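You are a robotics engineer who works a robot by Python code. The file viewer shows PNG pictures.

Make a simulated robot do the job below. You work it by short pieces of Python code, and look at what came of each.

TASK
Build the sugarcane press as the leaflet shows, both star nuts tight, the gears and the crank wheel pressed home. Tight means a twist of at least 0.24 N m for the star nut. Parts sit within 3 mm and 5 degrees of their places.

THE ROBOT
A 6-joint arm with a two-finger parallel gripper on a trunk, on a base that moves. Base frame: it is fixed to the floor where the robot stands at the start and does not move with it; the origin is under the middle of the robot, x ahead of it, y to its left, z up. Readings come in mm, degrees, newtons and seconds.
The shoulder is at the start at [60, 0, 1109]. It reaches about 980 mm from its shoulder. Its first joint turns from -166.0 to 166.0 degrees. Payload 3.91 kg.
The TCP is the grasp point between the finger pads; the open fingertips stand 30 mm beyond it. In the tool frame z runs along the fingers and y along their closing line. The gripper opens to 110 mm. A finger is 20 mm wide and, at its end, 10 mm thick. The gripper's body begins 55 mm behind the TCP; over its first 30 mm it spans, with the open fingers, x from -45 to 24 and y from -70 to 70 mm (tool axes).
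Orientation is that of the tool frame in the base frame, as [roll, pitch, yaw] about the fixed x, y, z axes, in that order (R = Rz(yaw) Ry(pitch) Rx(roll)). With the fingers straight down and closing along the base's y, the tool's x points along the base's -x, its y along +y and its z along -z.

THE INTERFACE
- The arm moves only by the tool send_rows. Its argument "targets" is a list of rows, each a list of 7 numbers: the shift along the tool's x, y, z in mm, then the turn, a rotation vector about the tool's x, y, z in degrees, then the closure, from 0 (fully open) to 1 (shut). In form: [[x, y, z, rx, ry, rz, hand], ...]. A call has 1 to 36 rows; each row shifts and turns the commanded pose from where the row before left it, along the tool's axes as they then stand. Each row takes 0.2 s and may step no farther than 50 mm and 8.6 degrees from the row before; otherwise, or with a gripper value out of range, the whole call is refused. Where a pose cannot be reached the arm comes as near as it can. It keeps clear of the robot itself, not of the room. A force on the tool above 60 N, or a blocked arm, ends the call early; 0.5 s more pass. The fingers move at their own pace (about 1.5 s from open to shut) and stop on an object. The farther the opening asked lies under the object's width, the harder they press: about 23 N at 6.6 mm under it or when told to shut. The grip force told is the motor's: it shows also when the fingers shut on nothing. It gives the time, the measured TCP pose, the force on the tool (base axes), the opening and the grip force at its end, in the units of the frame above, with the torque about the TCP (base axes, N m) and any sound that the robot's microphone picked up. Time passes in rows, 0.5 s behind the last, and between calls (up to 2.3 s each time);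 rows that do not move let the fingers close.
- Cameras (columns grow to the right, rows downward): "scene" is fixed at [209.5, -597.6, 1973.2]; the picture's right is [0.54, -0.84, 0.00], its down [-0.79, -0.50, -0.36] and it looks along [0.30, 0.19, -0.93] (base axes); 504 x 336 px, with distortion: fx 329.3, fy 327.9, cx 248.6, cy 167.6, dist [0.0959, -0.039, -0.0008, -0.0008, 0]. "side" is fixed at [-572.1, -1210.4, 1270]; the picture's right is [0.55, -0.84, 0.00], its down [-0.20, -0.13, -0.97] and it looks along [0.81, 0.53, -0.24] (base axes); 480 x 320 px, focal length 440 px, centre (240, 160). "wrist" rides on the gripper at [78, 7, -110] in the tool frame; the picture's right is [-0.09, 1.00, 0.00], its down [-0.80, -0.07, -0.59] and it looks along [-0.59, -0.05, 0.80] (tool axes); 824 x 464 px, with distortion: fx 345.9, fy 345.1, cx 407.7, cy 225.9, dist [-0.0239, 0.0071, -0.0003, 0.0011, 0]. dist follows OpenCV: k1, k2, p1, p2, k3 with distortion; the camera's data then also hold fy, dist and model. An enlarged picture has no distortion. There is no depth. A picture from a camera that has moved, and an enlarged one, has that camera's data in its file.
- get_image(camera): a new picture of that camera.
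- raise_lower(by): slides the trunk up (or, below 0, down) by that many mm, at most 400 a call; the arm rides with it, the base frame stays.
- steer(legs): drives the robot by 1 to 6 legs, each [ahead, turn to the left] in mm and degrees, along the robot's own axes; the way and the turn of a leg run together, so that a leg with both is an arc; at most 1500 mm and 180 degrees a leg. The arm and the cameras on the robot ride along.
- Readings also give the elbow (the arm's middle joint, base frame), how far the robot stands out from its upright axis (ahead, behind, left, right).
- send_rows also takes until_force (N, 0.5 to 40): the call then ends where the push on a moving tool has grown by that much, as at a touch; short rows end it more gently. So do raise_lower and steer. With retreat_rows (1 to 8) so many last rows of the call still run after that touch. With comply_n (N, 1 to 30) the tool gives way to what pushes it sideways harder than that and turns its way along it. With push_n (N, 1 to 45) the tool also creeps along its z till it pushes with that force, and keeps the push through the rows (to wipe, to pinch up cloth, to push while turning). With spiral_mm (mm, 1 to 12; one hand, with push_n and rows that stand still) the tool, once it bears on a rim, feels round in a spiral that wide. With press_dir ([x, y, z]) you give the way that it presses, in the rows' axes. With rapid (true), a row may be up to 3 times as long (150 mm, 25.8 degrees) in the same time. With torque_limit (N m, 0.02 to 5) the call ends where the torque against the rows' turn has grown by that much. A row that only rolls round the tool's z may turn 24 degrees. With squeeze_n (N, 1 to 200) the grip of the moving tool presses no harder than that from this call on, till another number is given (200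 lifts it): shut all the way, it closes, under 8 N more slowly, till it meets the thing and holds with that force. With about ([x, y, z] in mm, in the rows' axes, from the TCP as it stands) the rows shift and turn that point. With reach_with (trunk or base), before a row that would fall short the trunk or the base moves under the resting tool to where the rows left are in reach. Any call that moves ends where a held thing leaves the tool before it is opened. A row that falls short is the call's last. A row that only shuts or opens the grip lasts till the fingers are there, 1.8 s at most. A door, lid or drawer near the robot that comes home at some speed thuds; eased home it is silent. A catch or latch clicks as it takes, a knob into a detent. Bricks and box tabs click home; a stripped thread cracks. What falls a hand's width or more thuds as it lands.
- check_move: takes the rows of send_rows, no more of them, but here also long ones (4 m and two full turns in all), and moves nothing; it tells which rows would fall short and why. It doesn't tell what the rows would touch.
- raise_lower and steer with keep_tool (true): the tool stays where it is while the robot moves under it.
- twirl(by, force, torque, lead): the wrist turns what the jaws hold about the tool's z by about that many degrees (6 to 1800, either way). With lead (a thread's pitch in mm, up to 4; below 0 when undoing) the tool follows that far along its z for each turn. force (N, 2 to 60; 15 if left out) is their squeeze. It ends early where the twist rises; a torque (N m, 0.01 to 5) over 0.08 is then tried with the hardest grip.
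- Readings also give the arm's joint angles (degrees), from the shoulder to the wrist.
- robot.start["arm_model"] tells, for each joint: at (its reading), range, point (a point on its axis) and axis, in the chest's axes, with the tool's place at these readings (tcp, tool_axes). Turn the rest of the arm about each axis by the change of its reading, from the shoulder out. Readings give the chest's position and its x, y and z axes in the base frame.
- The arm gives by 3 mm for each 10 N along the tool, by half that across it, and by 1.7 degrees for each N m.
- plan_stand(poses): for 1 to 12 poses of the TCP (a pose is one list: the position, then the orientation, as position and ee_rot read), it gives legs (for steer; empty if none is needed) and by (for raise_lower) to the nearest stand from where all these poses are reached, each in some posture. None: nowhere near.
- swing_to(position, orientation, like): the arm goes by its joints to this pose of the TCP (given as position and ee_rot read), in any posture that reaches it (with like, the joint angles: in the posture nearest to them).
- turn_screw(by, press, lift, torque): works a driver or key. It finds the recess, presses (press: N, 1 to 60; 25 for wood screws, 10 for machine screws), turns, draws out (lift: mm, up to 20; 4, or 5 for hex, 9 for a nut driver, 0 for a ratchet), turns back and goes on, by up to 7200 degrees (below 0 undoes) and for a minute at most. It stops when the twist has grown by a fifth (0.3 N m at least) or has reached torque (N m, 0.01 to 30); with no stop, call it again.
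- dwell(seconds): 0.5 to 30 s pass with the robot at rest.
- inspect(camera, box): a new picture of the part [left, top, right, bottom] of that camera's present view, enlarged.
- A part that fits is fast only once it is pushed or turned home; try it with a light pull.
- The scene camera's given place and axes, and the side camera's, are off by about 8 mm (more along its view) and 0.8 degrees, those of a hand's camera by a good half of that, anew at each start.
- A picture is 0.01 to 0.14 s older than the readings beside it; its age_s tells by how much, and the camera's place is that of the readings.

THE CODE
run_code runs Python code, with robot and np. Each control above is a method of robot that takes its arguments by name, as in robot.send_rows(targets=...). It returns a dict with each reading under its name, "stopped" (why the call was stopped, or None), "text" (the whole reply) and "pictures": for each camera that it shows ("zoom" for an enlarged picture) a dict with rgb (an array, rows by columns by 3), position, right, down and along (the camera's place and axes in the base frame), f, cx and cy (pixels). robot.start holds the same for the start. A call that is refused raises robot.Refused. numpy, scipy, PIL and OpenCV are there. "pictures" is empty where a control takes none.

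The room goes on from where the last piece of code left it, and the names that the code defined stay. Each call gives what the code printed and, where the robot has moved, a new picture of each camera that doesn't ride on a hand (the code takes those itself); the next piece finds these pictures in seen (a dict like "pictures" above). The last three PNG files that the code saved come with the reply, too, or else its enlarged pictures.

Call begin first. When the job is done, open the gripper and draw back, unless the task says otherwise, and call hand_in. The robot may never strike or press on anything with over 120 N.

Request:
begin()

```text
The code runs in /workdir/runs/start0.
clock: 0.0
position: [203.6, -415.0, 1068.7]
ee_rot: [180.0, -0.1, -180.0]
ft_force: [0.2, -0.8, 0.1]
wrist_torque: [-0.02, -0.03, -0.03]
finger_gap: 110.0
gripper_force: 0.0
joint angles: [71.0, 14.3, 0.0, 116.7, 0.0, 49.0, -71.0]
elbow: [105.5, -126.8, 1487.5]
trunk travel left (down, up): [-534.0, 76.0]
robot x, y, heading: [2.2, 2.3, -0.1]
stands out: [260.0, 260.0, 263.0, 485.0]
chest position: [-0.1, 0.4, 1109.2]
chest axes: [[1.0, 0.0001, 0.0], [-0.0001, 1.0, 0.0], [0.0, 0.0, 1.0]]
at 0 s; pictures: scene, side
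```

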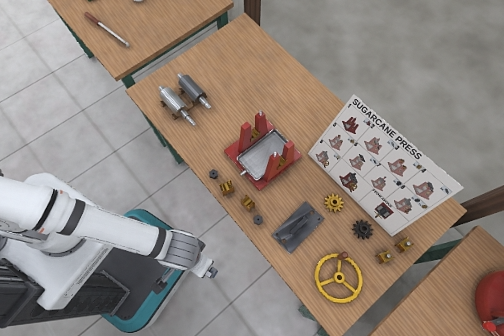

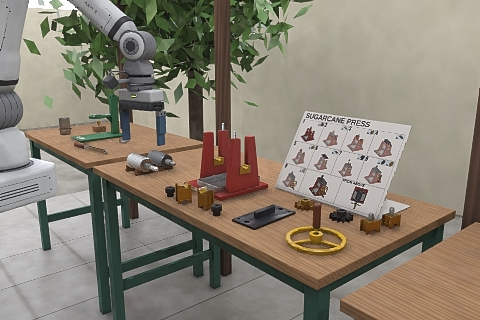

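```python
print(robot.start.keys())
print(robot.start["arm_model"])
from PIL import Image
def save(p,name):
    Image.fromarray(np.asarray(p['rgb']).astype(np.uint8)).save(name)
r=robot.inspect(camera="side",box=[270,100,420,220]); save(r['pictures']['zoom'],'a.png'); print(r['text'])
r=robot.inspect(camera="scene",box=[300,90,470,240]); save(r['pictures']['zoom'],'b.png')
r=robot.get_image(camera="wrist"); save(r['pictures']['wrist'],'c.png'); print(r['text']); print({k:v for k,v in r['pictures']['wrist'].items() if k!='rgb'})
```

```text
dict_keys(['stopped', 'text', 'clock', 'position', 'ee_rot', 'ft_force', 'wrist_torque', 'finger_gap', 'gripper_force', 'joint angles', 'elbow', 'trunk travel left (down, up)', 'robot x, y, heading', 'stands out', 'chest position', 'chest axes', 'pictures', 'arm_model'])
{'at': [70.98, 14.26, 0.0, 116.75, 0.0, 49.0, -70.98], 'range': [[-164.0, 164.0], [-84.0, 118.0], [0.0, 0.0], [2.0, 147.0], [-164.0, 164.0], [-115.0, 115.0], [-172.0, 172.0]], 'point': [[60.0, 0.0, -159.8], [60.0, 0.0, 0.2], [69.6, -27.9, 116.5], [104.0, -127.7, 378.5], [141.3, -235.7, 329.4], [203.1, -415.2, 164.3], [203.1, -415.2, 94.3]], 'axis': [[0.0, 0.0, -1.0], [0.9454, 0.326, 0.0], [0.0, 0.0, 0.0], [0.9454, 0.326, 0.0], [0.246, -0.7135, -0.6561], [0.9454, 0.326, -0.0001], [-0.0001, 0.0, -1.0]], 'slides': [False, False, False, False, False, False, False], 'tcp': [203.1, -415.2, -40.7], 'tool_axes': [[-1.0, -0.0001, 0.0001], [-0.0001, 1.0, 0.0], [-0.0001, 0.0, -1.0]]}
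2.67 times; it has an f, cx and cy of its own
taken
{'position': array([ 124.7, -408.5, 1177.2]), 'right': array([ 8.700e-02,  9.962e-01, -3.000e-04]), 'down': array([ 0.8005, -0.0698,  0.5952]), 'along': array([ 0.593 , -0.0521, -0.8036]), 'f': 345.9, 'cx': 407.7, 'cy': 225.9, 'fy': 345.1, 'dist': array([-0.0239,  0.0071, -0.0003,  0.0011,  0.    ]), 'model': 'radial', 'age_s': 0.046}
at 0 s; pictures: a.png, b.png, c.png
```

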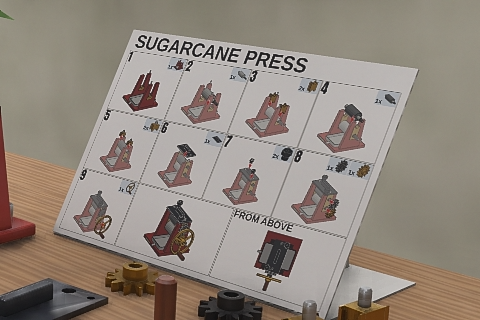

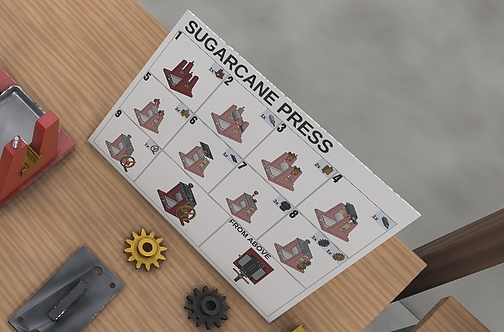

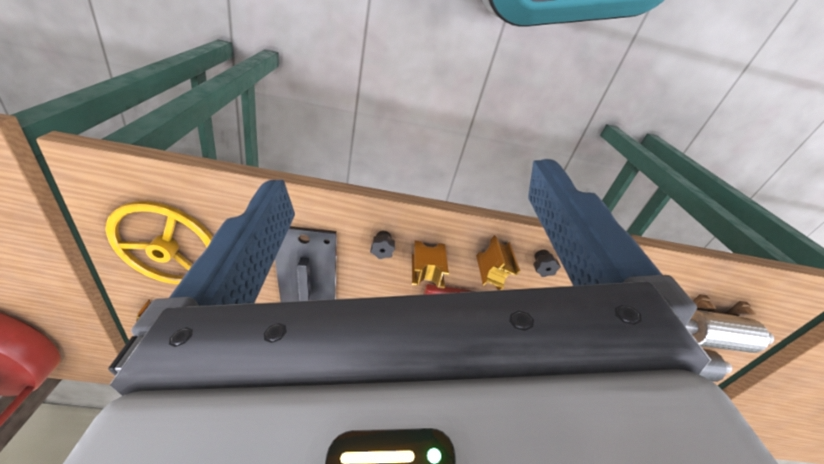

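```python
import cv2
def zoom(cam,box,name=None,scale=2):
    r=robot.inspect(camera=cam,box=list(box)); p=r['pictures']['zoom']
    if name:
        im=Image.fromarray(np.asarray(p['rgb']).astype(np.uint8))
        if scale!=1: im=im.resize((int(im.width*scale),int(im.height*scale)),Image.LANCZOS)
        im.save(name)
    return p
p=zoom('side',[285,113,365,167],'a.png')
p=zoom('side',[335,120,415,174],'b.png')
p=zoom('side',[275,160,385,222],'c.png')
```

```text
at 0 s; pictures: a.png, b.png, c.png
```

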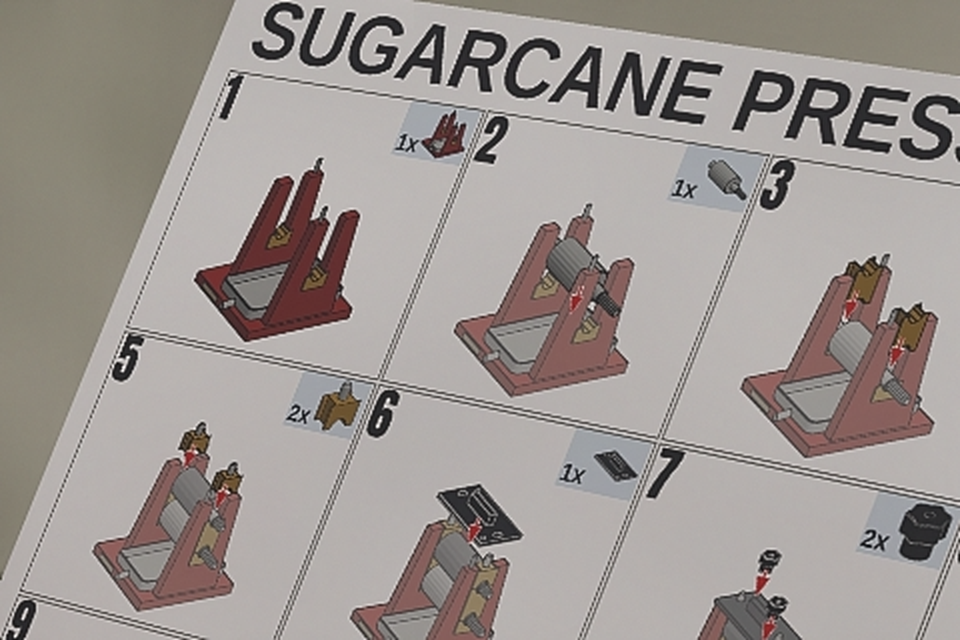

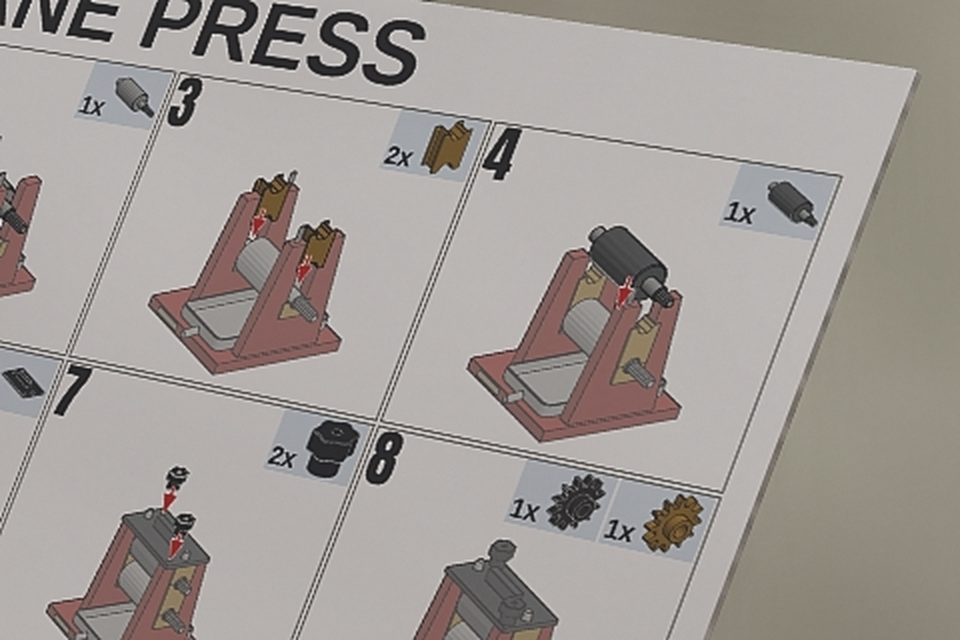

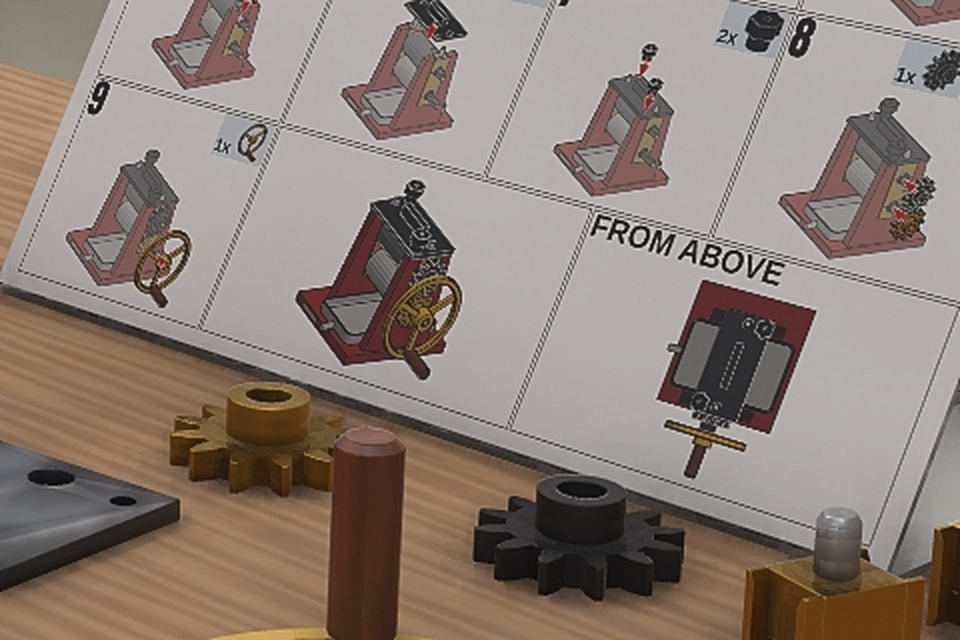

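```python
p=zoom('scene',[200,105,320,195],'a.png')
p=zoom('scene',[145,60,235,135],'b.png')
p=zoom('side',[155,115,285,225],'c.png')
```

```text
at 0 s; pictures: a.png, b.png, c.png
```

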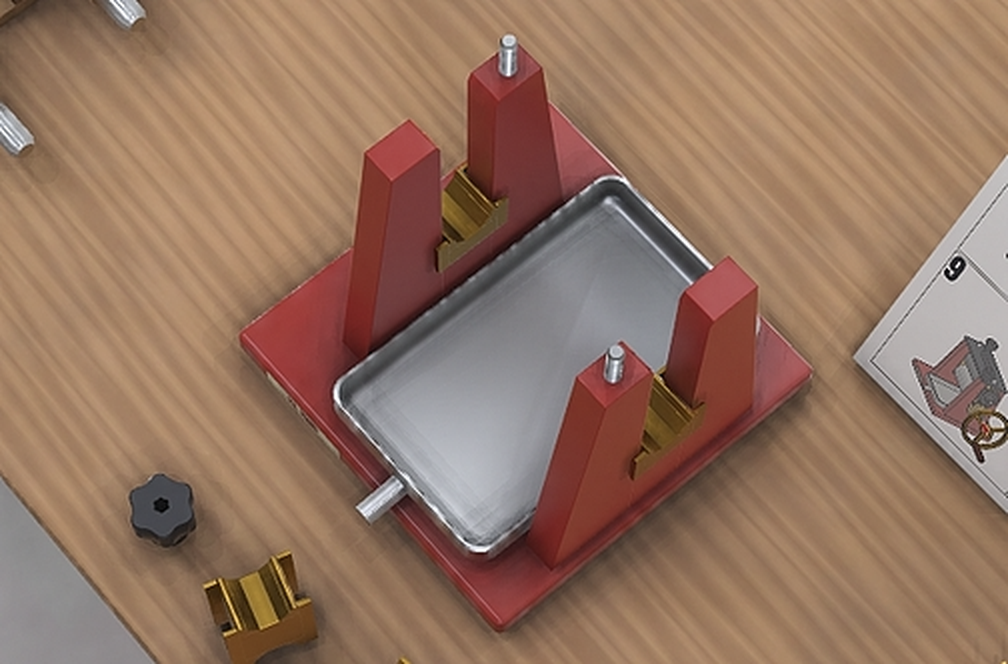

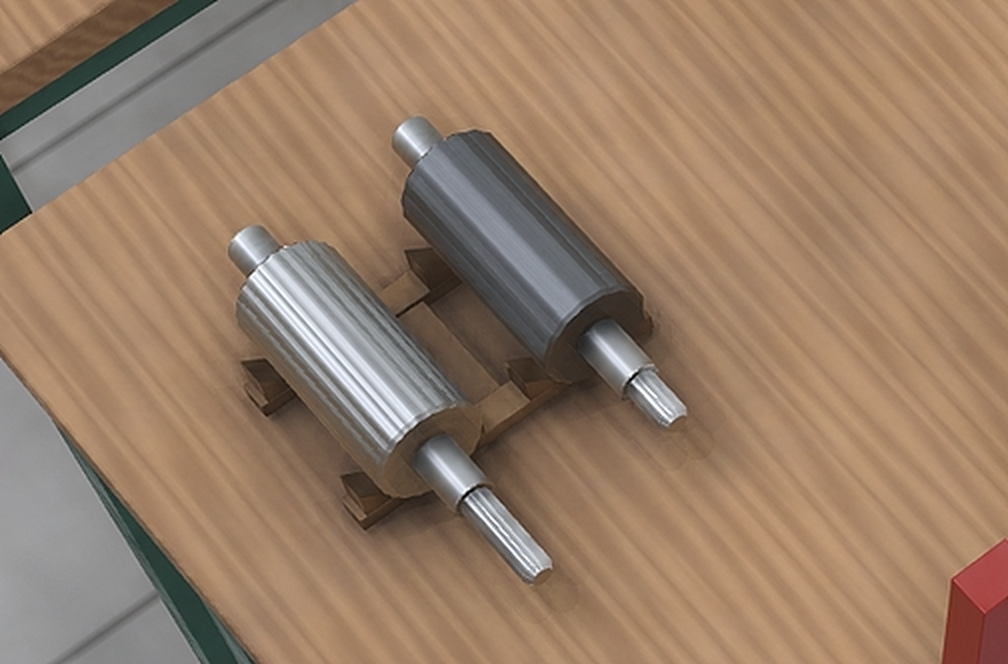

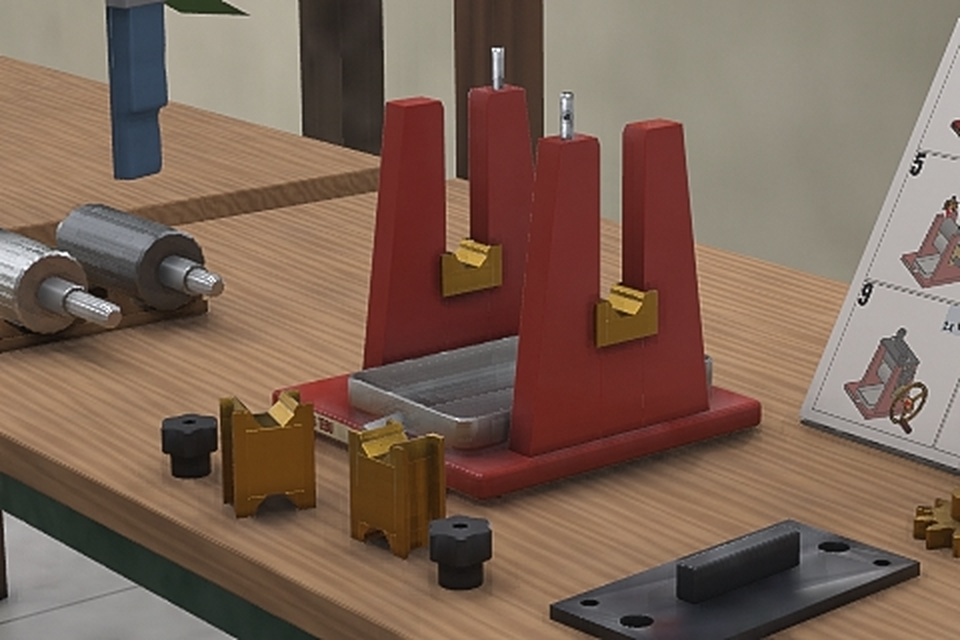

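```python
p=zoom('scene',[265,180,425,310],'a.png')
p=zoom('side',[335,170,405,217],'b.png')
p=zoom('side',[280,195,410,265],'c.png')
```

```text
at 0 s; pictures: a.png, b.png, c.png
```

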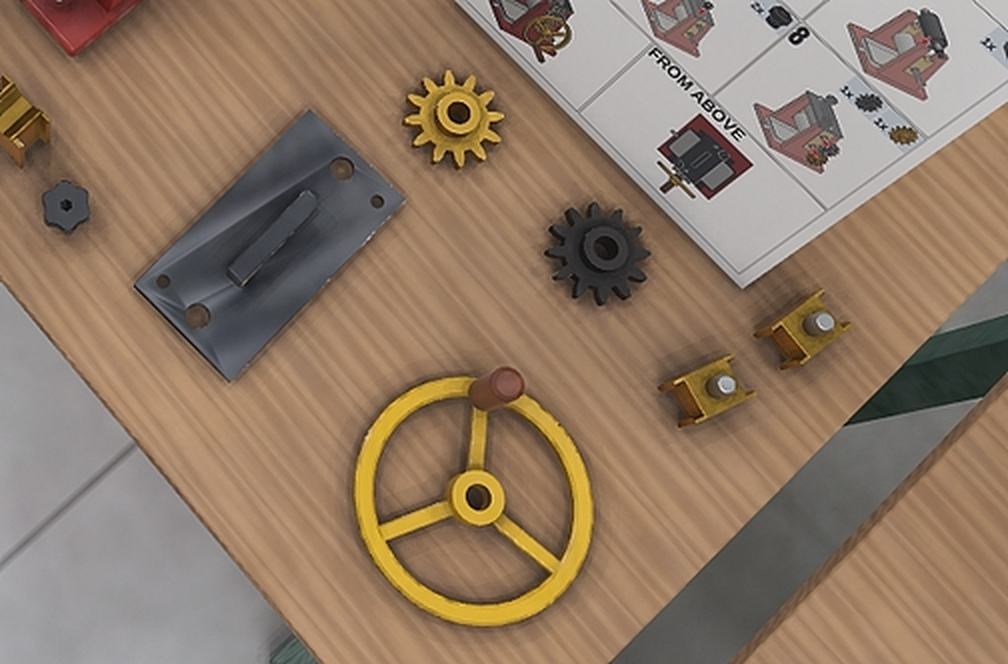

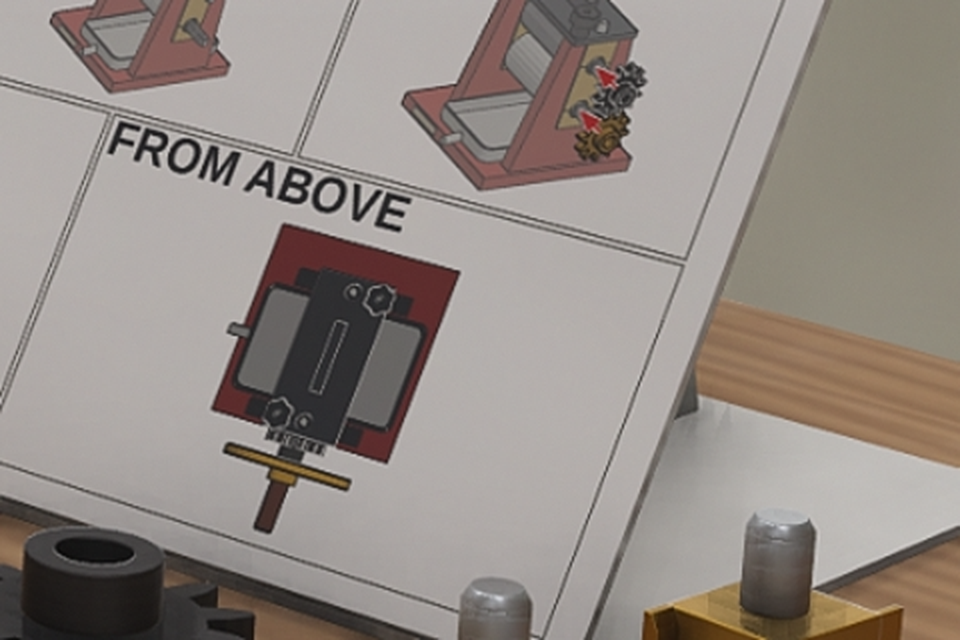

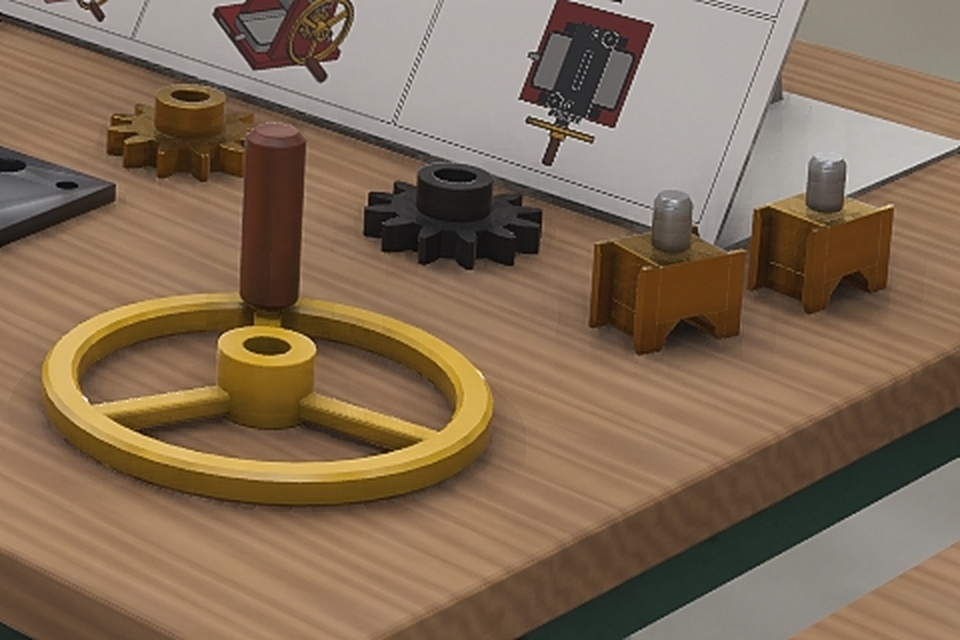

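```python
p=zoom('scene',[360,165,444,228],'a.png')
p=zoom('scene',[305,140,389,200],'b.png')
p=zoom('scene',[335,105,419,185],'c.png')
```

```text
at 0 s; pictures: a.png, b.png, c.png
```

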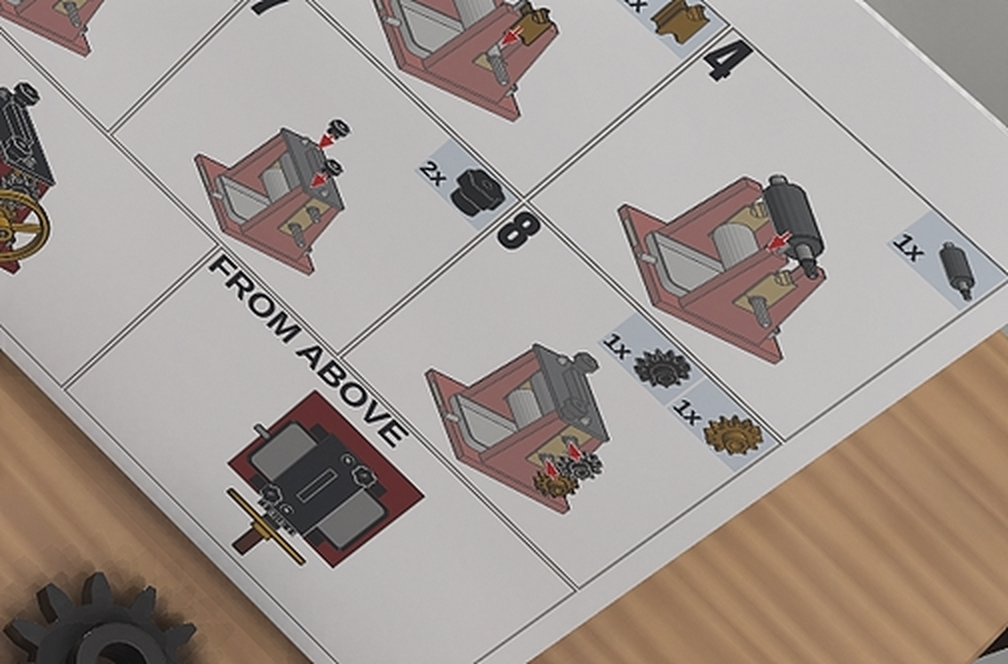

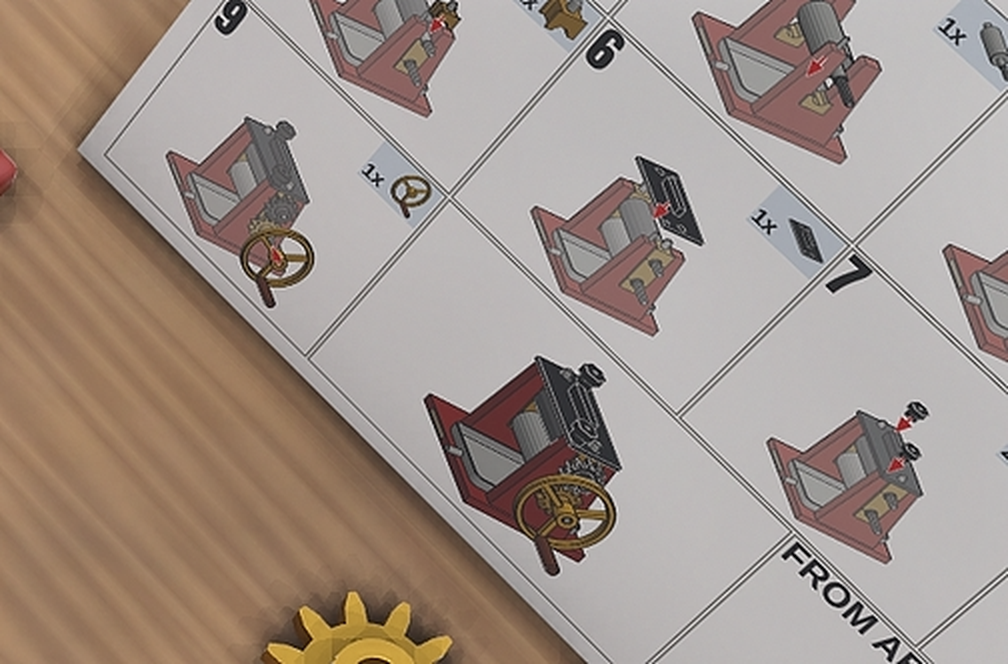

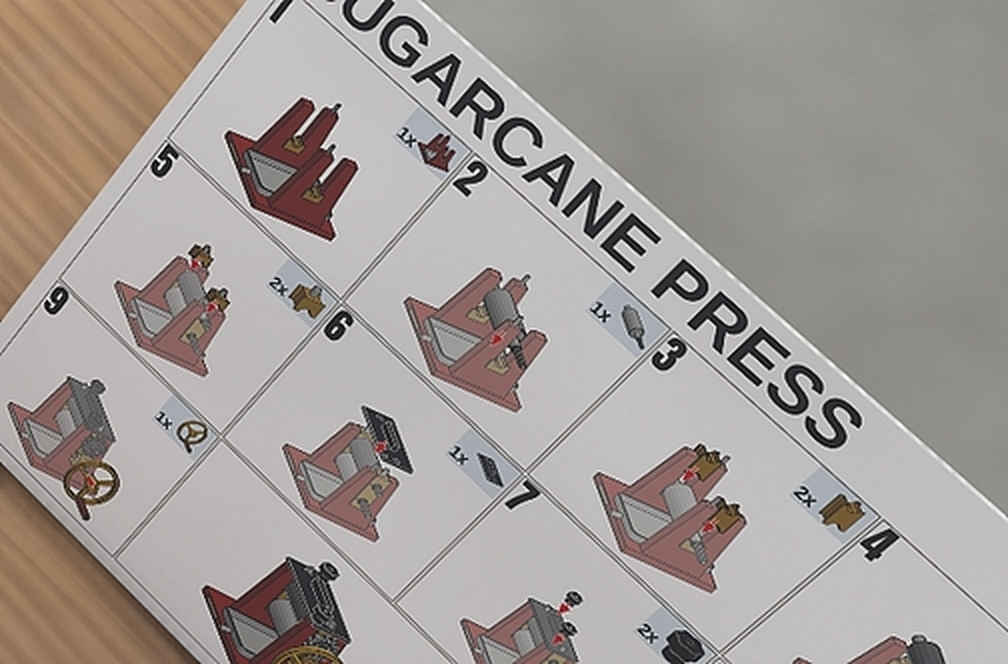

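```python
from scipy.spatial.transform import Rotation as Rot
np.set_printoptions(precision=2,suppress=True,linewidth=150)
def ray(p,u,v,scale=1):
    if scale!=1:
        u=(u+0.5)/scale-0.5; v=(v+0.5)/scale-0.5
    fx=p['f']; fy=p.get('fy',fx)
    if p.get('dist') is not None:
        K=np.array([[fx,0,p['cx']],[0,fy,p['cy']],[0,0,1]])
        x,y=cv2.undistortPoints(np.array([[[u,v]]],float),K,np.array(p['dist'],float))[0,0]
    else:
        x=(u-p['cx'])/fx; y=(v-p['cy'])/fy
    d=np.array(p['along'])+x*np.array(p['right'])+y*np.array(p['down'])
    return np.array(p['position'],float), d/np.linalg.norm(d)
def tri(*rays):
    A=np.zeros((3,3)); b=np.zeros(3)
    for o,d in rays:
        M=np.eye(3)-np.outer(d,d); A+=M; b+=M@o
    X=np.linalg.solve(A,b)
    return X,[round(float(np.linalg.norm(np.cross(X-o,d))),2) for o,d in rays]
def onz(r,z):
    o,d=r; return o+d*(z-o[2])/d[2]
s1=zoom('scene',[200,105,320,195]); d1=zoom('side',[155,115,285,225])
print({k:v for k,v in s1.items() if k!='rgb'}, s1['rgb'].shape)
print({k:v for k,v in d1.items() if k!='rgb'}, d1['rgb'].shape)
for n,a,b in [('stud far',(509,40),(498,48)),('stud near',(616,350),(567,93)),('base corner FR top',(498,622),(484,476)),('base corner BR top',(812,368),(761,402)),('base FL',(240,335),(274,392)),('nut L',(161,506),(190,422)),('postNR',(718,288),(653,123)),('postFL',(402,152),(414,100))]:
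    print(n,tri(ray(s1,*a,2),ray(d1,*b,2)))
s2=zoom('scene',[265,180,425,310]); d2=zoom('side',[280,195,410,265])
for n,a,b in [('wheel hub',(478,497),(267,345)),('handle',(506,383),(275,131)),('ygear',(457,112),(190,96)),('kgear',(604,248),(456,175)),('pin1',(724,384),(672,196)),('pin2',(823,322),(827,158))]:
    print(n,tri(ray(s2,*a,2),ray(d2,*b,2)))
print('nutR',tri(ray(s2,66,206,2),ray(d1,461,526,2)))
```

```text
{'position': array([ 209.5, -597.6, 1973.2]), 'right': array([ 0.54, -0.84,  0.  ]), 'down': array([-0.79, -0.5 , -0.36]), 'along': array([ 0.3 ,  0.19, -0.93]), 'f': 1212.6, 'cx': 210.3, 'cy': 230.4, 'age_s': 0.036} (332, 504, 3)
{'position': array([ -572.1, -1210.4,  1270. ]), 'right': array([ 0.55, -0.84,  0.  ]), 'down': array([-0.2 , -0.13, -0.97]), 'along': array([ 0.81,  0.53, -0.24]), 'f': 1278.8, 'cx': 298.2, 'cy': 130.9, 'age_s': 0.038} (320, 480, 3)
stud far (array([ 703.81, -312.19, 1016.59]), [12.65, 12.65])
stud near (array([ 599.74, -432.49, 1016.43]), [11.69, 11.69])
base corner FR top (array([ 525.91, -426.1 ,  811.01]), [11.69, 11.69])
base corner BR top (array([ 729.27, -488.55,  813.42]), [13.72, 13.72])
base FL (array([ 584.33, -227.59,  810.83]), [13.82, 13.82])
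nut L (array([ 481.3 , -251.55,  822.69]), [12.99, 12.99])
postNR (array([ 660.31, -451.11,  991.98]), [11.67, 11.67])
postFL (array([ 640.79, -295.  ,  991.64]), [12.73, 12.73])
wheel hub (array([ 411.54, -808.05,  818.37]), [11.12, 11.12])
handle (array([ 472.42, -781.4 ,  873.07]), [10.78, 10.78])
ygear (array([ 630.91, -677.16,  820.51]), [12.23, 12.23])
kgear (array([ 600.45, -805.01,  821.51]), [11.64, 11.64])
pin1 (array([ 553.77, -902.81,  848.63]), [11.52, 11.52])
pin2 (array([ 624.38, -939.78,  849.5 ]), [12.05, 12.05])
nutR (array([ 425.95, -484.  ,  823.42]), [11.7, 11.7])
at 0 s; pictures: 018_zoom.png, 019_zoom.png, 020_zoom.png
```

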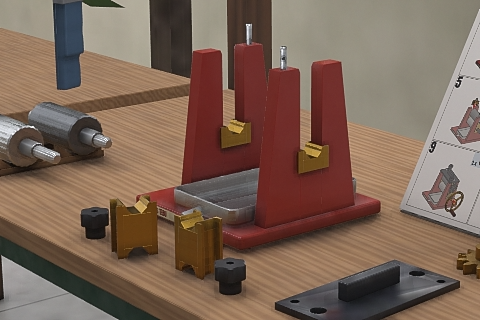

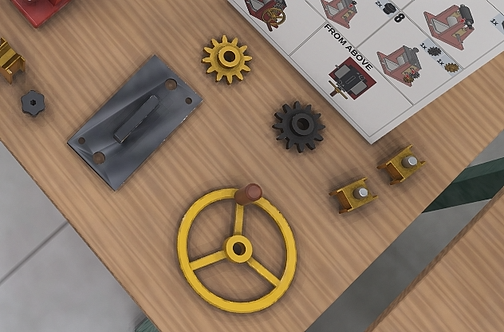

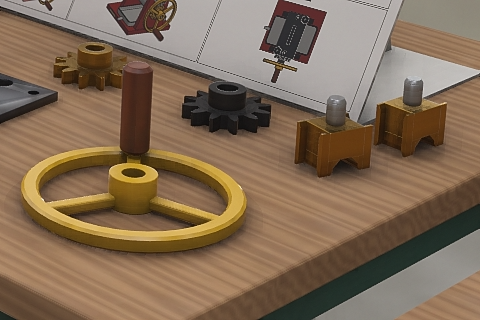

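```python
sc=robot.start['pictures']['scene']; sd=robot.start['pictures']['side']
for n,a in [('FL',(127,91)),('BL',(244,12)),('BR',(467,211)),('FR',(335,338)),('front',(250,239)),('roll1',(172,99)),('roll2',(189,86)),('leafBL',(307,153)),('leafBR',(391,238)),('t2',(117,80)),('t2b',(234,3))]:
    print(n,onz(ray(sc,*a),795 if 'roll' not in n else 840))
print(tri(ray(sc,354,94),ray(sd,307,110)),tri(ray(sc,464,189),ray(sd,412,126)))
print(tri(ray(sc,127,91),ray(sd,93,168)),tri(ray(sc,467,211),ray(sd,456,213)))
zoom('scene',[0,160,250,336],'a.png'); zoom('side',[0,0,240,320],'b.png');
print(robot.plan_stand(poses=[[624,-940,830,180,0,180],[652,-372,1080,180,0,163],[680,30,850,180,0,163],[411,-808,820,180,0,180]])['text'])
```

```text
FL [604.73 253.35 795.  ]
BL [1222.81   78.35  795.  ]
BR [  868.48 -1092.63   795.  ]
FR [ 253.65 -890.72  795.  ]
front [ 364.97 -503.54  795.  ]
roll1 [657.42  51.36 840.  ]
roll2 [743.35  31.19 840.  ]
leafBL [ 764.07 -511.06  795.  ]
leafBR [ 636.11 -912.8   795.  ]
t2 [623.87 321.58 795.  ]
t2b [1241.85  145.73  795.  ]
(array([ 892.83, -547.16, 1061.6 ]), [9.63, 9.63]) (array([ 770.84, -940.81, 1059.66]), [11.9, 11.9])
(array([595.3 , 277.52, 783.33]), [19.92, 19.92]) (array([  862.95, -1078.31,   790.03]), [15.77, 15.77])
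legs: [[0.0, -63.4], [503.1, 0.0], [0.0, 63.4]]
by: 0.0
at 0 s; pictures: scene, side, a.png, b.png
```

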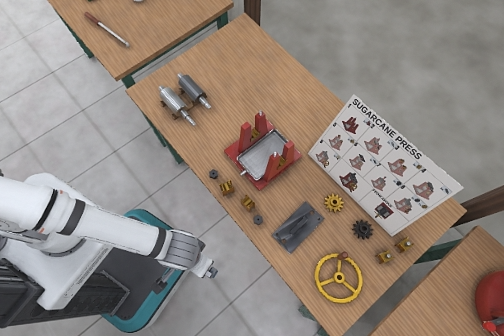

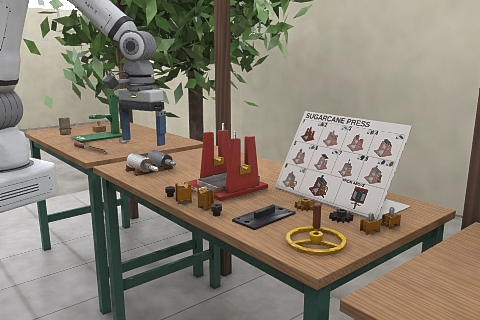

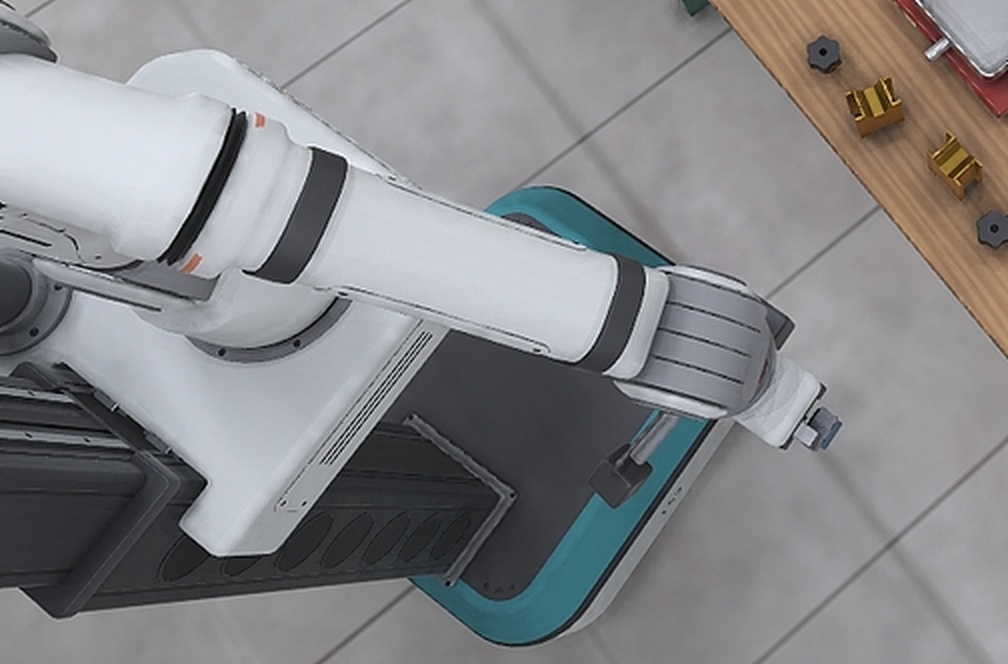

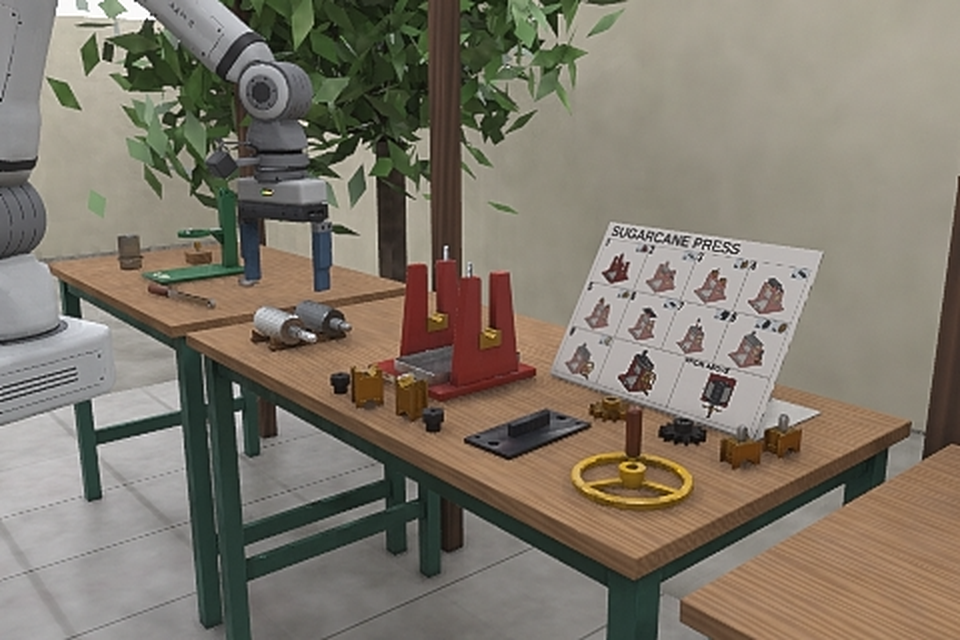

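```python
r=robot.steer(legs=[[0,-72.5],[352,0],[0,55.5]]); print(r['text'])
```

```text
clock: 8.9
position: [176.3, -790.4, 1067.9]
ee_rot: [179.9, -0.1, 162.7]
ft_force: [-0.2, -1.1, 0.7]
wrist_torque: [0.04, -0.04, 0.0]
finger_gap: 110.0
gripper_force: 0.2
joint angles: [70.9, 14.3, 0.0, 116.7, -0.1, 48.9, -70.9]
elbow: [166.3, -485.8, 1488.6]
trunk travel left (down, up): [-534.0, 76.0]
robot x, y, heading: [101.3, -331.9, -17.3]
stands out: [260.0, 260.0, 263.0, 486.0]
chest position: [107.2, -333.3, 1109.1]
chest axes: [[0.9543, -0.2988, -0.0001], [0.2988, 0.9543, 0.0003], [0.0, -0.0003, 1.0]]
at 9 s; pictures: scene, side
```

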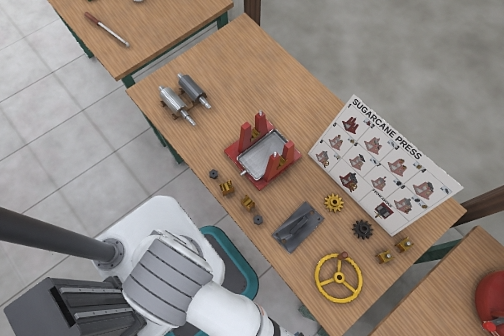

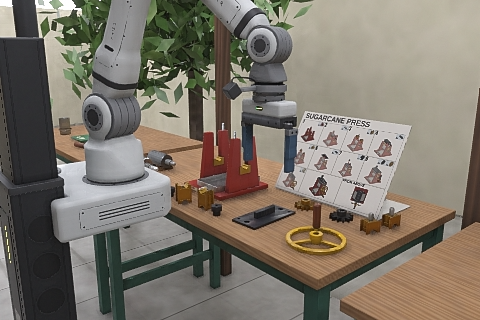

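```python
import pickle
TH=-17.0
RW=Rot.from_euler('z',TH,degrees=True).as_matrix()   # W -> base
class S: pass
st=S(); st.grip=0.0; st.last=r
def upd(r):
    if 'position' in r and r['position'] is not None:
        st.last=r
        st.p=RW.T@np.array(r['position'],float)
        st.R=RW.T@Rot.from_euler('xyz',r['ee_rot'],degrees=True).as_matrix()
        st.F=RW.T@np.array(r['ft_force'],float); st.T=RW.T@np.array(r['wrist_torque'],float)
    return r
upd(r)
def Rz(a): return Rot.from_euler('z',a,degrees=True).as_matrix()
def Ry(a): return Rot.from_euler('y',a,degrees=True).as_matrix()
def Rx(a): return Rot.from_euler('x',a,degrees=True).as_matrix()
D0=np.diag([-1.,1.,-1.])
def down(psi=0,tilt=0,roll=0):
    # tilt>0: fingers lean back toward the camera side, so that the camera looks more straight down
    return Rz(psi)@Ry(tilt)@Rx(roll)@D0
def rows_to(p,R,p0=None,R0=None,step=30,astep=6,grip=None,n=None):
    p0=st.p if p0 is None else np.array(p0,float); R0=st.R if R0 is None else R0
    p=np.array(p,float); g=st.grip if grip is None else grip
    rv=Rot.from_matrix(R0.T@R).as_rotvec(); ang=np.degrees(np.linalg.norm(rv))
    if n is None: n=max(1,int(np.ceil(max(np.linalg.norm(p-p0)/step,ang/astep))))
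    rows=[]; Rc=R0.copy(); dR=Rot.from_rotvec(rv/n).as_matrix()
    for i in range(n):
        d=Rc.T@(p-p0)/n
        rows.append([*map(float,d),*map(float,np.degrees(rv/n)),float(g)]); Rc=Rc@dR
    return rows
def show(tag=''):
    r=st.last; e=Rot.from_matrix(st.R@D0.T).as_euler('xyz',degrees=True)
    print(tag,'p',st.p,'rpy',e,'F',st.F,'T',st.T,'gap',r['finger_gap'],'gf',r['gripper_force'],'stop:',r['stopped'])
def extra(r):
    keys=('clock','position','ee_rot','ft_force','wrist_torque','finger_gap','gripper_force','joint angles','elbow','trunk travel','robot x','stands out','chest')
    ex=[l for l in r['text'].split('\n') if not l.startswith(keys)]
    if ex: print('   >>',' | '.join(ex))
def send(rows,**kw):
    for i in range(0,len(rows),36):
        r=upd(robot.send_rows(targets=rows[i:i+36],**kw)); extra(r)
        if r['stopped']: break
    st.grip=rows[-1][6]
    return r
def go(p,R=None,step=30,astep=6,check=True,quiet=False,**kw):
    R=st.R if R is None else R
    rows=rows_to(p,R,step=step,astep=astep)
    r=send(rows,**kw)
    if not quiet: show('go')
    return r
print(robot.check_move(targets=rows_to([480,-400,1120],down(0)))['text'])
show()
```

```text
every row is in reach
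 p [ 399.69 -704.32 1067.9 ] rpy [ 0.1  0.1 -0.3] F [ 0.13 -1.11  0.7 ] T [ 0.05 -0.03  0.  ] gap 110.0 gf 0.2 stop: None
at 9 s; pictures: scene, side
```

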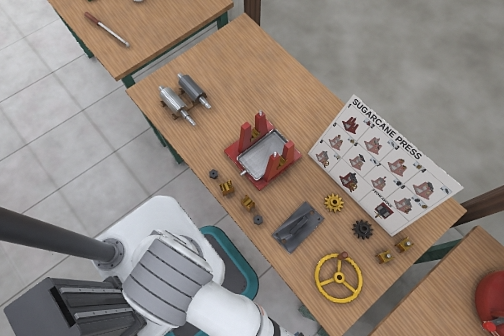

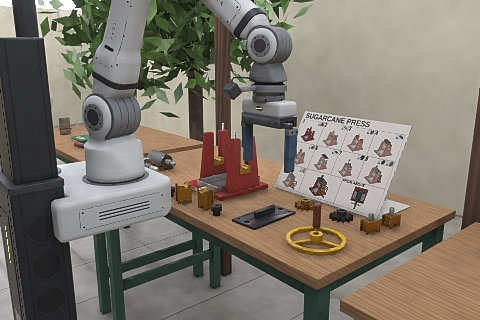

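```python
PICS={}
def toW(p):
    q=dict(p)
    for k in ('position','right','down','along'): q[k]=RW.T@np.array(p[k],float)
    return q
def snap(name,png=None,scale=1):
    r=robot.get_image(camera='wrist'); p=toW(r['pictures']['wrist']); p['tcp']=st.p.copy(); p['R']=st.R.copy(); PICS[name]=p
    if png: savep(p,png,scale)
    return p
def savep(p,png,scale=1):
    im=Image.fromarray(np.asarray(p['rgb']).astype(np.uint8))
    if scale!=1: im=im.resize((int(im.width*scale),int(im.height*scale)),Image.LANCZOS)
    im.save(png)
def zm(name,cam,box,png=None,scale=1):
    r=robot.inspect(camera=cam,box=[int(b) for b in box]); p=toW(r['pictures']['zoom']); p['tcp']=st.p.copy(); p['R']=st.R.copy(); p['cam']=cam; PICS[name]=p
    if png: savep(p,png,scale)
    return p
go([580,-500,1120],down(0)); snap('c0','a.png')
go([700,-165,1110],down(0)); snap('c1','b.png')
print({k:v for k,v in PICS['c1'].items() if k!='rgb'})
print(st.last['text'])
```

```text
>> joints allow a turn about the tool's z of: [200.0, -140.0]
go p [ 581.24 -499.17 1119.9 ] rpy [-0.2  0.2 -0.4] F [ 0.15 -0.16 -0.2 ] T [0.04 0.01 0.02] gap 110.0 gf 0.1 stop: None
   >> joints allow a turn about the tool's z of: [150.0, -180.0]
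go p [ 695.88 -163.07 1110.4 ] rpy [-0.1 -0.1  0. ] F [-0.06  0.19  0.8 ] T [-0.01  0.02 -0.02] gap 110.0 gf 0.0 stop: None
{'position': array([ 618.24, -157.42, 1219.1 ]), 'right': array([ 0.08,  1.  , -0.  ]), 'down': array([ 0.8 , -0.07,  0.6 ]), 'along': array([ 0.59, -0.05, -0.8 ]), 'f': 345.9, 'cx': 407.7, 'cy': 225.9, 'fy': 345.1, 'dist': array([-0.02,  0.01, -0.  ,  0.  ,  0.  ]), 'model': 'radial', 'age_s': 0.02, 'tcp': array([ 695.88, -163.07, 1110.4 ]), 'R': array([[-1.,  0.,  0.],
       [-0.,  1., -0.],
       [-0., -0., -1.]])}
clock: 14.3
position: [617.8, -359.4, 1110.4]
ee_rot: [-179.9, 0.1, 163.0]
ft_force: [0.0, 0.2, 0.8]
wrist_torque: [0.0, 0.02, -0.02]
finger_gap: 110.0
gripper_force: 0.0
joint angles: [-16.3, 12.9, 0.0, 111.0, -0.2, 56.2, 15.8]
elbow: [292.0, -354.7, 1493.4]
joints allow a turn about the tool's z of: [150.0, -180.0]
trunk travel left (down, up): [-534.0, 76.0]
robot x, y, heading: [101.3, -331.9, -17.3]
stands out: [549.0, 260.0, 263.0, 263.0]
chest position: [107.0, -333.2, 1109.1]
chest axes: [[0.9544, -0.2986, 0.0001], [0.2986, 0.9544, 0.0002], [-0.0001, -0.0002, 1.0]]
at 14 s; pictures: scene, side, a.png, b.png
```

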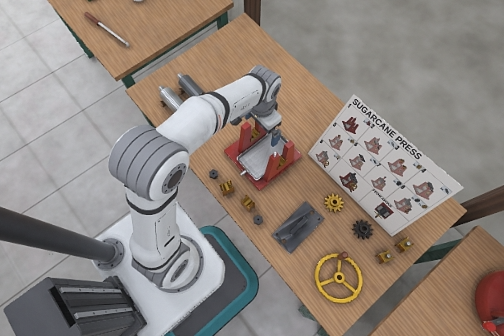

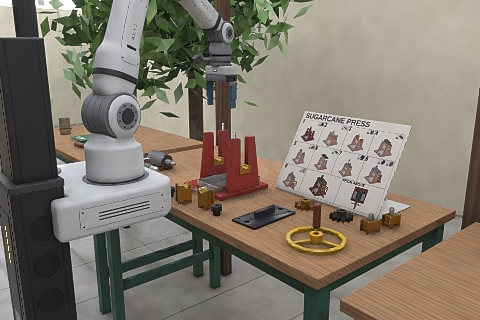

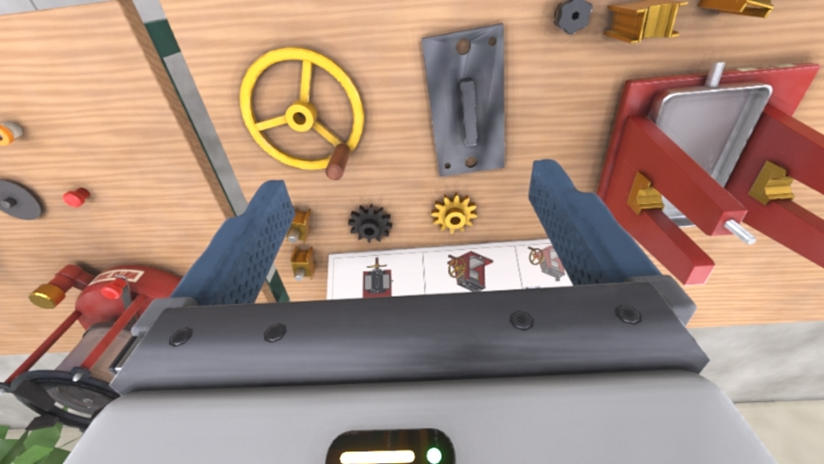

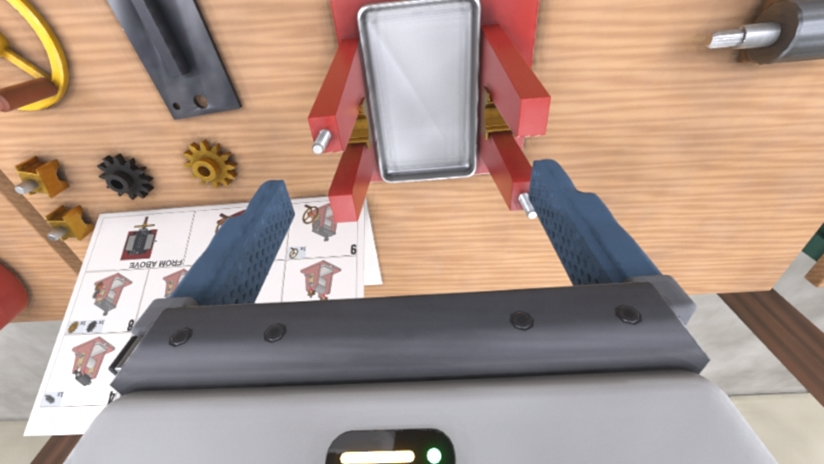

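```python
CAMT=np.array([78.,7.,-110.])
def lookpose(tgt,psi,tilt,dist,roll=0,row=130):
    R=down(psi,tilt,roll)
    d=np.array([-0.59,-0.05,0.80])+(row-226)/345*np.array([-0.8,-0.07,-0.59]); d/=np.linalg.norm(d)
    return np.array(tgt,float)-R@(CAMT+dist*d),R
views=[((720,-480,795),0,0,400,0),((720,-480,795),0,20,340,0),((720,-520,795),-50,5,330,0),((720,-520,795),-90,15,320,0),((720,-520,795),-90,-10,330,0),
((740,-520,795),-20,-15,330,0),((740,-520,795),0,5,320,15),((740,-520,795),0,5,320,-15),((720,-520,795),45,10,320,0),((720,-520,795),90,15,330,0),((720,-520,795),90,-10,340,0),((650,-480,795),20,25,290,0)]
p0,R0=st.p,st.R
for v in views:
    p,R=lookpose(*v)
    print(p,robot.check_move(targets=rows_to(p,R,n=1))['text'])
```

```text
[ 655.63 -475.17 1058.62] every row is in reach
[ 750.58 -476.95 1004.77] every row is in reach
[ 707.96 -501.36  995.92] every row is in reach
[ 722.46 -534.22  986.75] every row is in reach
[ 722.76 -446.72  983.37] every row is in reach
[ 656.92 -486.83  976.27] every row is in reach
[ 720.2  -566.51  980.53] every row is in reach
[ 720.09 -468.73  979.26] every row is in reach
[ 716.46 -520.06  987.26] every row is in reach
[ 717.24 -506.8   996.69] every row is in reach
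[ 716.95 -598.4   991.96] every row is in reach
[ 691.88 -463.08  951.46] every row is in reach
at 14 s; pictures: scene, side
```

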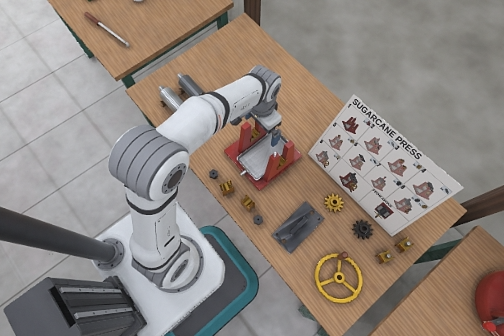

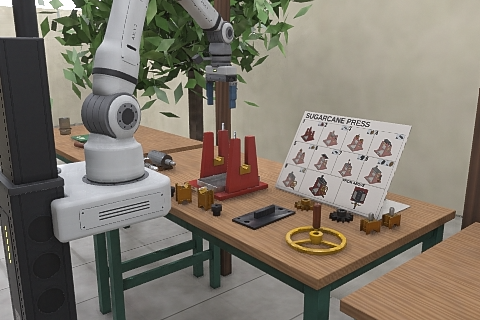

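```python
def extra(r):
    keys=('clock','position','ee_rot','ft_force','wrist_torque','finger_gap','gripper_force','joint angles','elbow','trunk travel','robot x','stands out','chest','joints allow')
    ex=[l for l in r['text'].split('\n') if not l.startswith(keys)]
    if ex: print('   >>',' | '.join(ex))
go([660,-470,1110],down(0))
for i,v in enumerate(views):
    p,R=lookpose(*v)
    r=go(p,R,step=25,astep=7)
    if r['stopped']: break
    robot.dwell(seconds=0.5)
    upd(robot.dwell(seconds=0.5)); show(' rest')
    snap('k%d'%i)
ims=[PICS['k%d'%i]['rgb'][:300] for i in range(12)]
Image.fromarray(np.vstack([np.hstack(ims[i:i+2]) for i in range(0,12,2)]).astype(np.uint8)).save('a.png')
```

```text
go p [ 663.08 -471.01 1107.9 ] rpy [ 0.2 -0.2  0.1] F [0.68 0.52 0.8 ] T [-0.02  0.03 -0.02] gap 110.0 gf 0.1 stop: None
go p [ 654.99 -474.64 1060.1 ] rpy [ 0.1 -0.2  0.1] F [-0.45 -0.24  0.2 ] T [-0.02 -0.02  0.  ] gap 110.0 gf 0.0 stop: None
 rest p [ 655.24 -474.77 1060.  ] rpy [ 0.1 -0.2  0.1] F [-0.18  0.26 -0.4 ] T [-0.02  0.01 -0.01] gap 110.0 gf 0.1 stop: None
go p [ 750.98 -477.71 1004.2 ] rpy [ 0.1 20.4  0. ] F [-0.83  1.    0.5 ] T [ 0.02 -0.04  0.02] gap 110.0 gf 0.0 stop: None
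 rest p [ 749.28 -477.29 1003.5 ] rpy [ 0.1 20.2 -0.1] F [ 0.22 -0.04 -0.3 ] T [ 0.01 -0.02 -0.01] gap 110.0 gf 0.0 stop: None
go p [ 710.13 -502.43  996.5 ] rpy [ -0.2   4.8 -49.9] F [-0.26  0.86  0.2 ] T [-0.02  0.04 -0.03] gap 110.0 gf 0.0 stop: None
 rest p [ 709.81 -502.43  996.1 ] rpy [ -0.2   5.  -49.8] F [-0.46  0.49  0.4 ] T [ 0.02 -0.01 -0.02] gap 110.0 gf 0.1 stop: None
go p [ 721.44 -533.27  986.8 ] rpy [  0.2  14.9 -89.7] F [-0.54  0.05  0.4 ] T [ 0.01  0.   -0.01] gap 110.0 gf 0.2 stop: None
 rest p [ 721.29 -532.8   985.5 ] rpy [  0.2  14.9 -89.6] F [ 0.61  0.4  -0.1 ] T [-0.03  0.01 -0.01] gap 110.0 gf 0.1 stop: None
go p [ 722.95 -446.23  983.  ] rpy [ -0.2 -10.1 -90. ] F [ 0.84 -0.69 -0.8 ] T [-0.01 -0.01  0.  ] gap 110.0 gf 0.1 stop: None
 rest p [ 722.92 -446.13  983.1 ] rpy [ -0.2  -9.9 -90.1] F [ 0.43 -0.39 -0.5 ] T [-0.03  0.    0.01] gap 110.0 gf 0.0 stop: None
go p [ 657.53 -488.08  977.7 ] rpy [ -0.1 -15.4 -19.9] F [-0.09  0.29  0.  ] T [-0.01  0.03  0.03] gap 110.0 gf 0.2 stop: None
 rest p [ 657.73 -487.71  977.6 ] rpy [ -0.2 -15.2 -20.1] F [ 0.83  0.36 -0.6 ] T [-0.    0.01  0.01] gap 110.0 gf 0.0 stop: None
go p [ 720.77 -567.67  980.4 ] rpy [15.4  5.2  0.3] F [-0.43  0.39 -0.4 ] T [-0.05  0.02  0.01] gap 110.0 gf 0.0 stop: None
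 rest p [ 720.9  -567.42  980.3 ] rpy [15.3  5.1  0.2] F [-0.29 -0.4   0.1 ] T [ 0.    0.02 -0.03] gap 110.0 gf 0.0 stop: None
go p [ 719.53 -468.19  979.  ] rpy [-15.2   4.8  -0.3] F [-0.12  0.07  0.  ] T [-0.02 -0.01  0.  ] gap 110.0 gf 0.1 stop: None
 rest p [ 719.59 -468.06  979.1 ] rpy [-15.2   4.8  -0.3] F [-0.87 -0.58 -0.6 ] T [0.03 0.04 0.01] gap 110.0 gf 0.2 stop: None
go p [ 717.09 -520.07  987.  ] rpy [-0.1 10.  45.4] F [-0.26  1.18  0.2 ] T [ 0.03 -0.01 -0.04] gap 110.0 gf 0.1 stop: None
 rest p [ 716.65 -519.99  987.1 ] rpy [-0.  10.  45.2] F [ 0.69 -0.21  0.  ] T [-0.04  0.03  0.01] gap 110.0 gf 0.1 stop: None
go p [ 718.42 -507.32  996.8 ] rpy [ 0.3 15.1 90.3] F [-0.43  0.39 -0.2 ] T [-0.02 -0.02 -0.01] gap 110.0 gf 0.0 stop: None
 rest p [ 718.29 -507.57  996.8 ] rpy [ 0.3 15.  90.1] F [ 0.02 -0.41 -0.6 ] T [-0.03  0.02 -0.03] gap 110.0 gf 0.1 stop: None
go p [ 714.88 -598.02  993.3 ] rpy [ -0.1 -10.1  90.1] F [ 0.4  -0.29  0.2 ] T [-0.    0.01  0.02] gap 110.0 gf 0.0 stop: None
 rest p [ 714.5  -598.14  993.2 ] rpy [ -0.1 -10.   90.1] F [ 0.41  0.02 -0.4 ] T [ 0.02 -0.02 -0.03] gap 110.0 gf 0.0 stop: None
go p [ 691.91 -461.99  948.4 ] rpy [-0.  25.1 19.8] F [0.11 0.66 1.1 ] T [-0.05 -0.01  0.01] gap 110.0 gf 0.1 stop: None
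 rest p [ 691.96 -462.5   948.6 ] rpy [ 0.1 25.  20. ] F [-0.82  0.27  0.1 ] T [ 0.01 -0.02  0.  ] gap 110.0 gf 0.0 stop: None
at 49 s; pictures: scene, side, a.png
```

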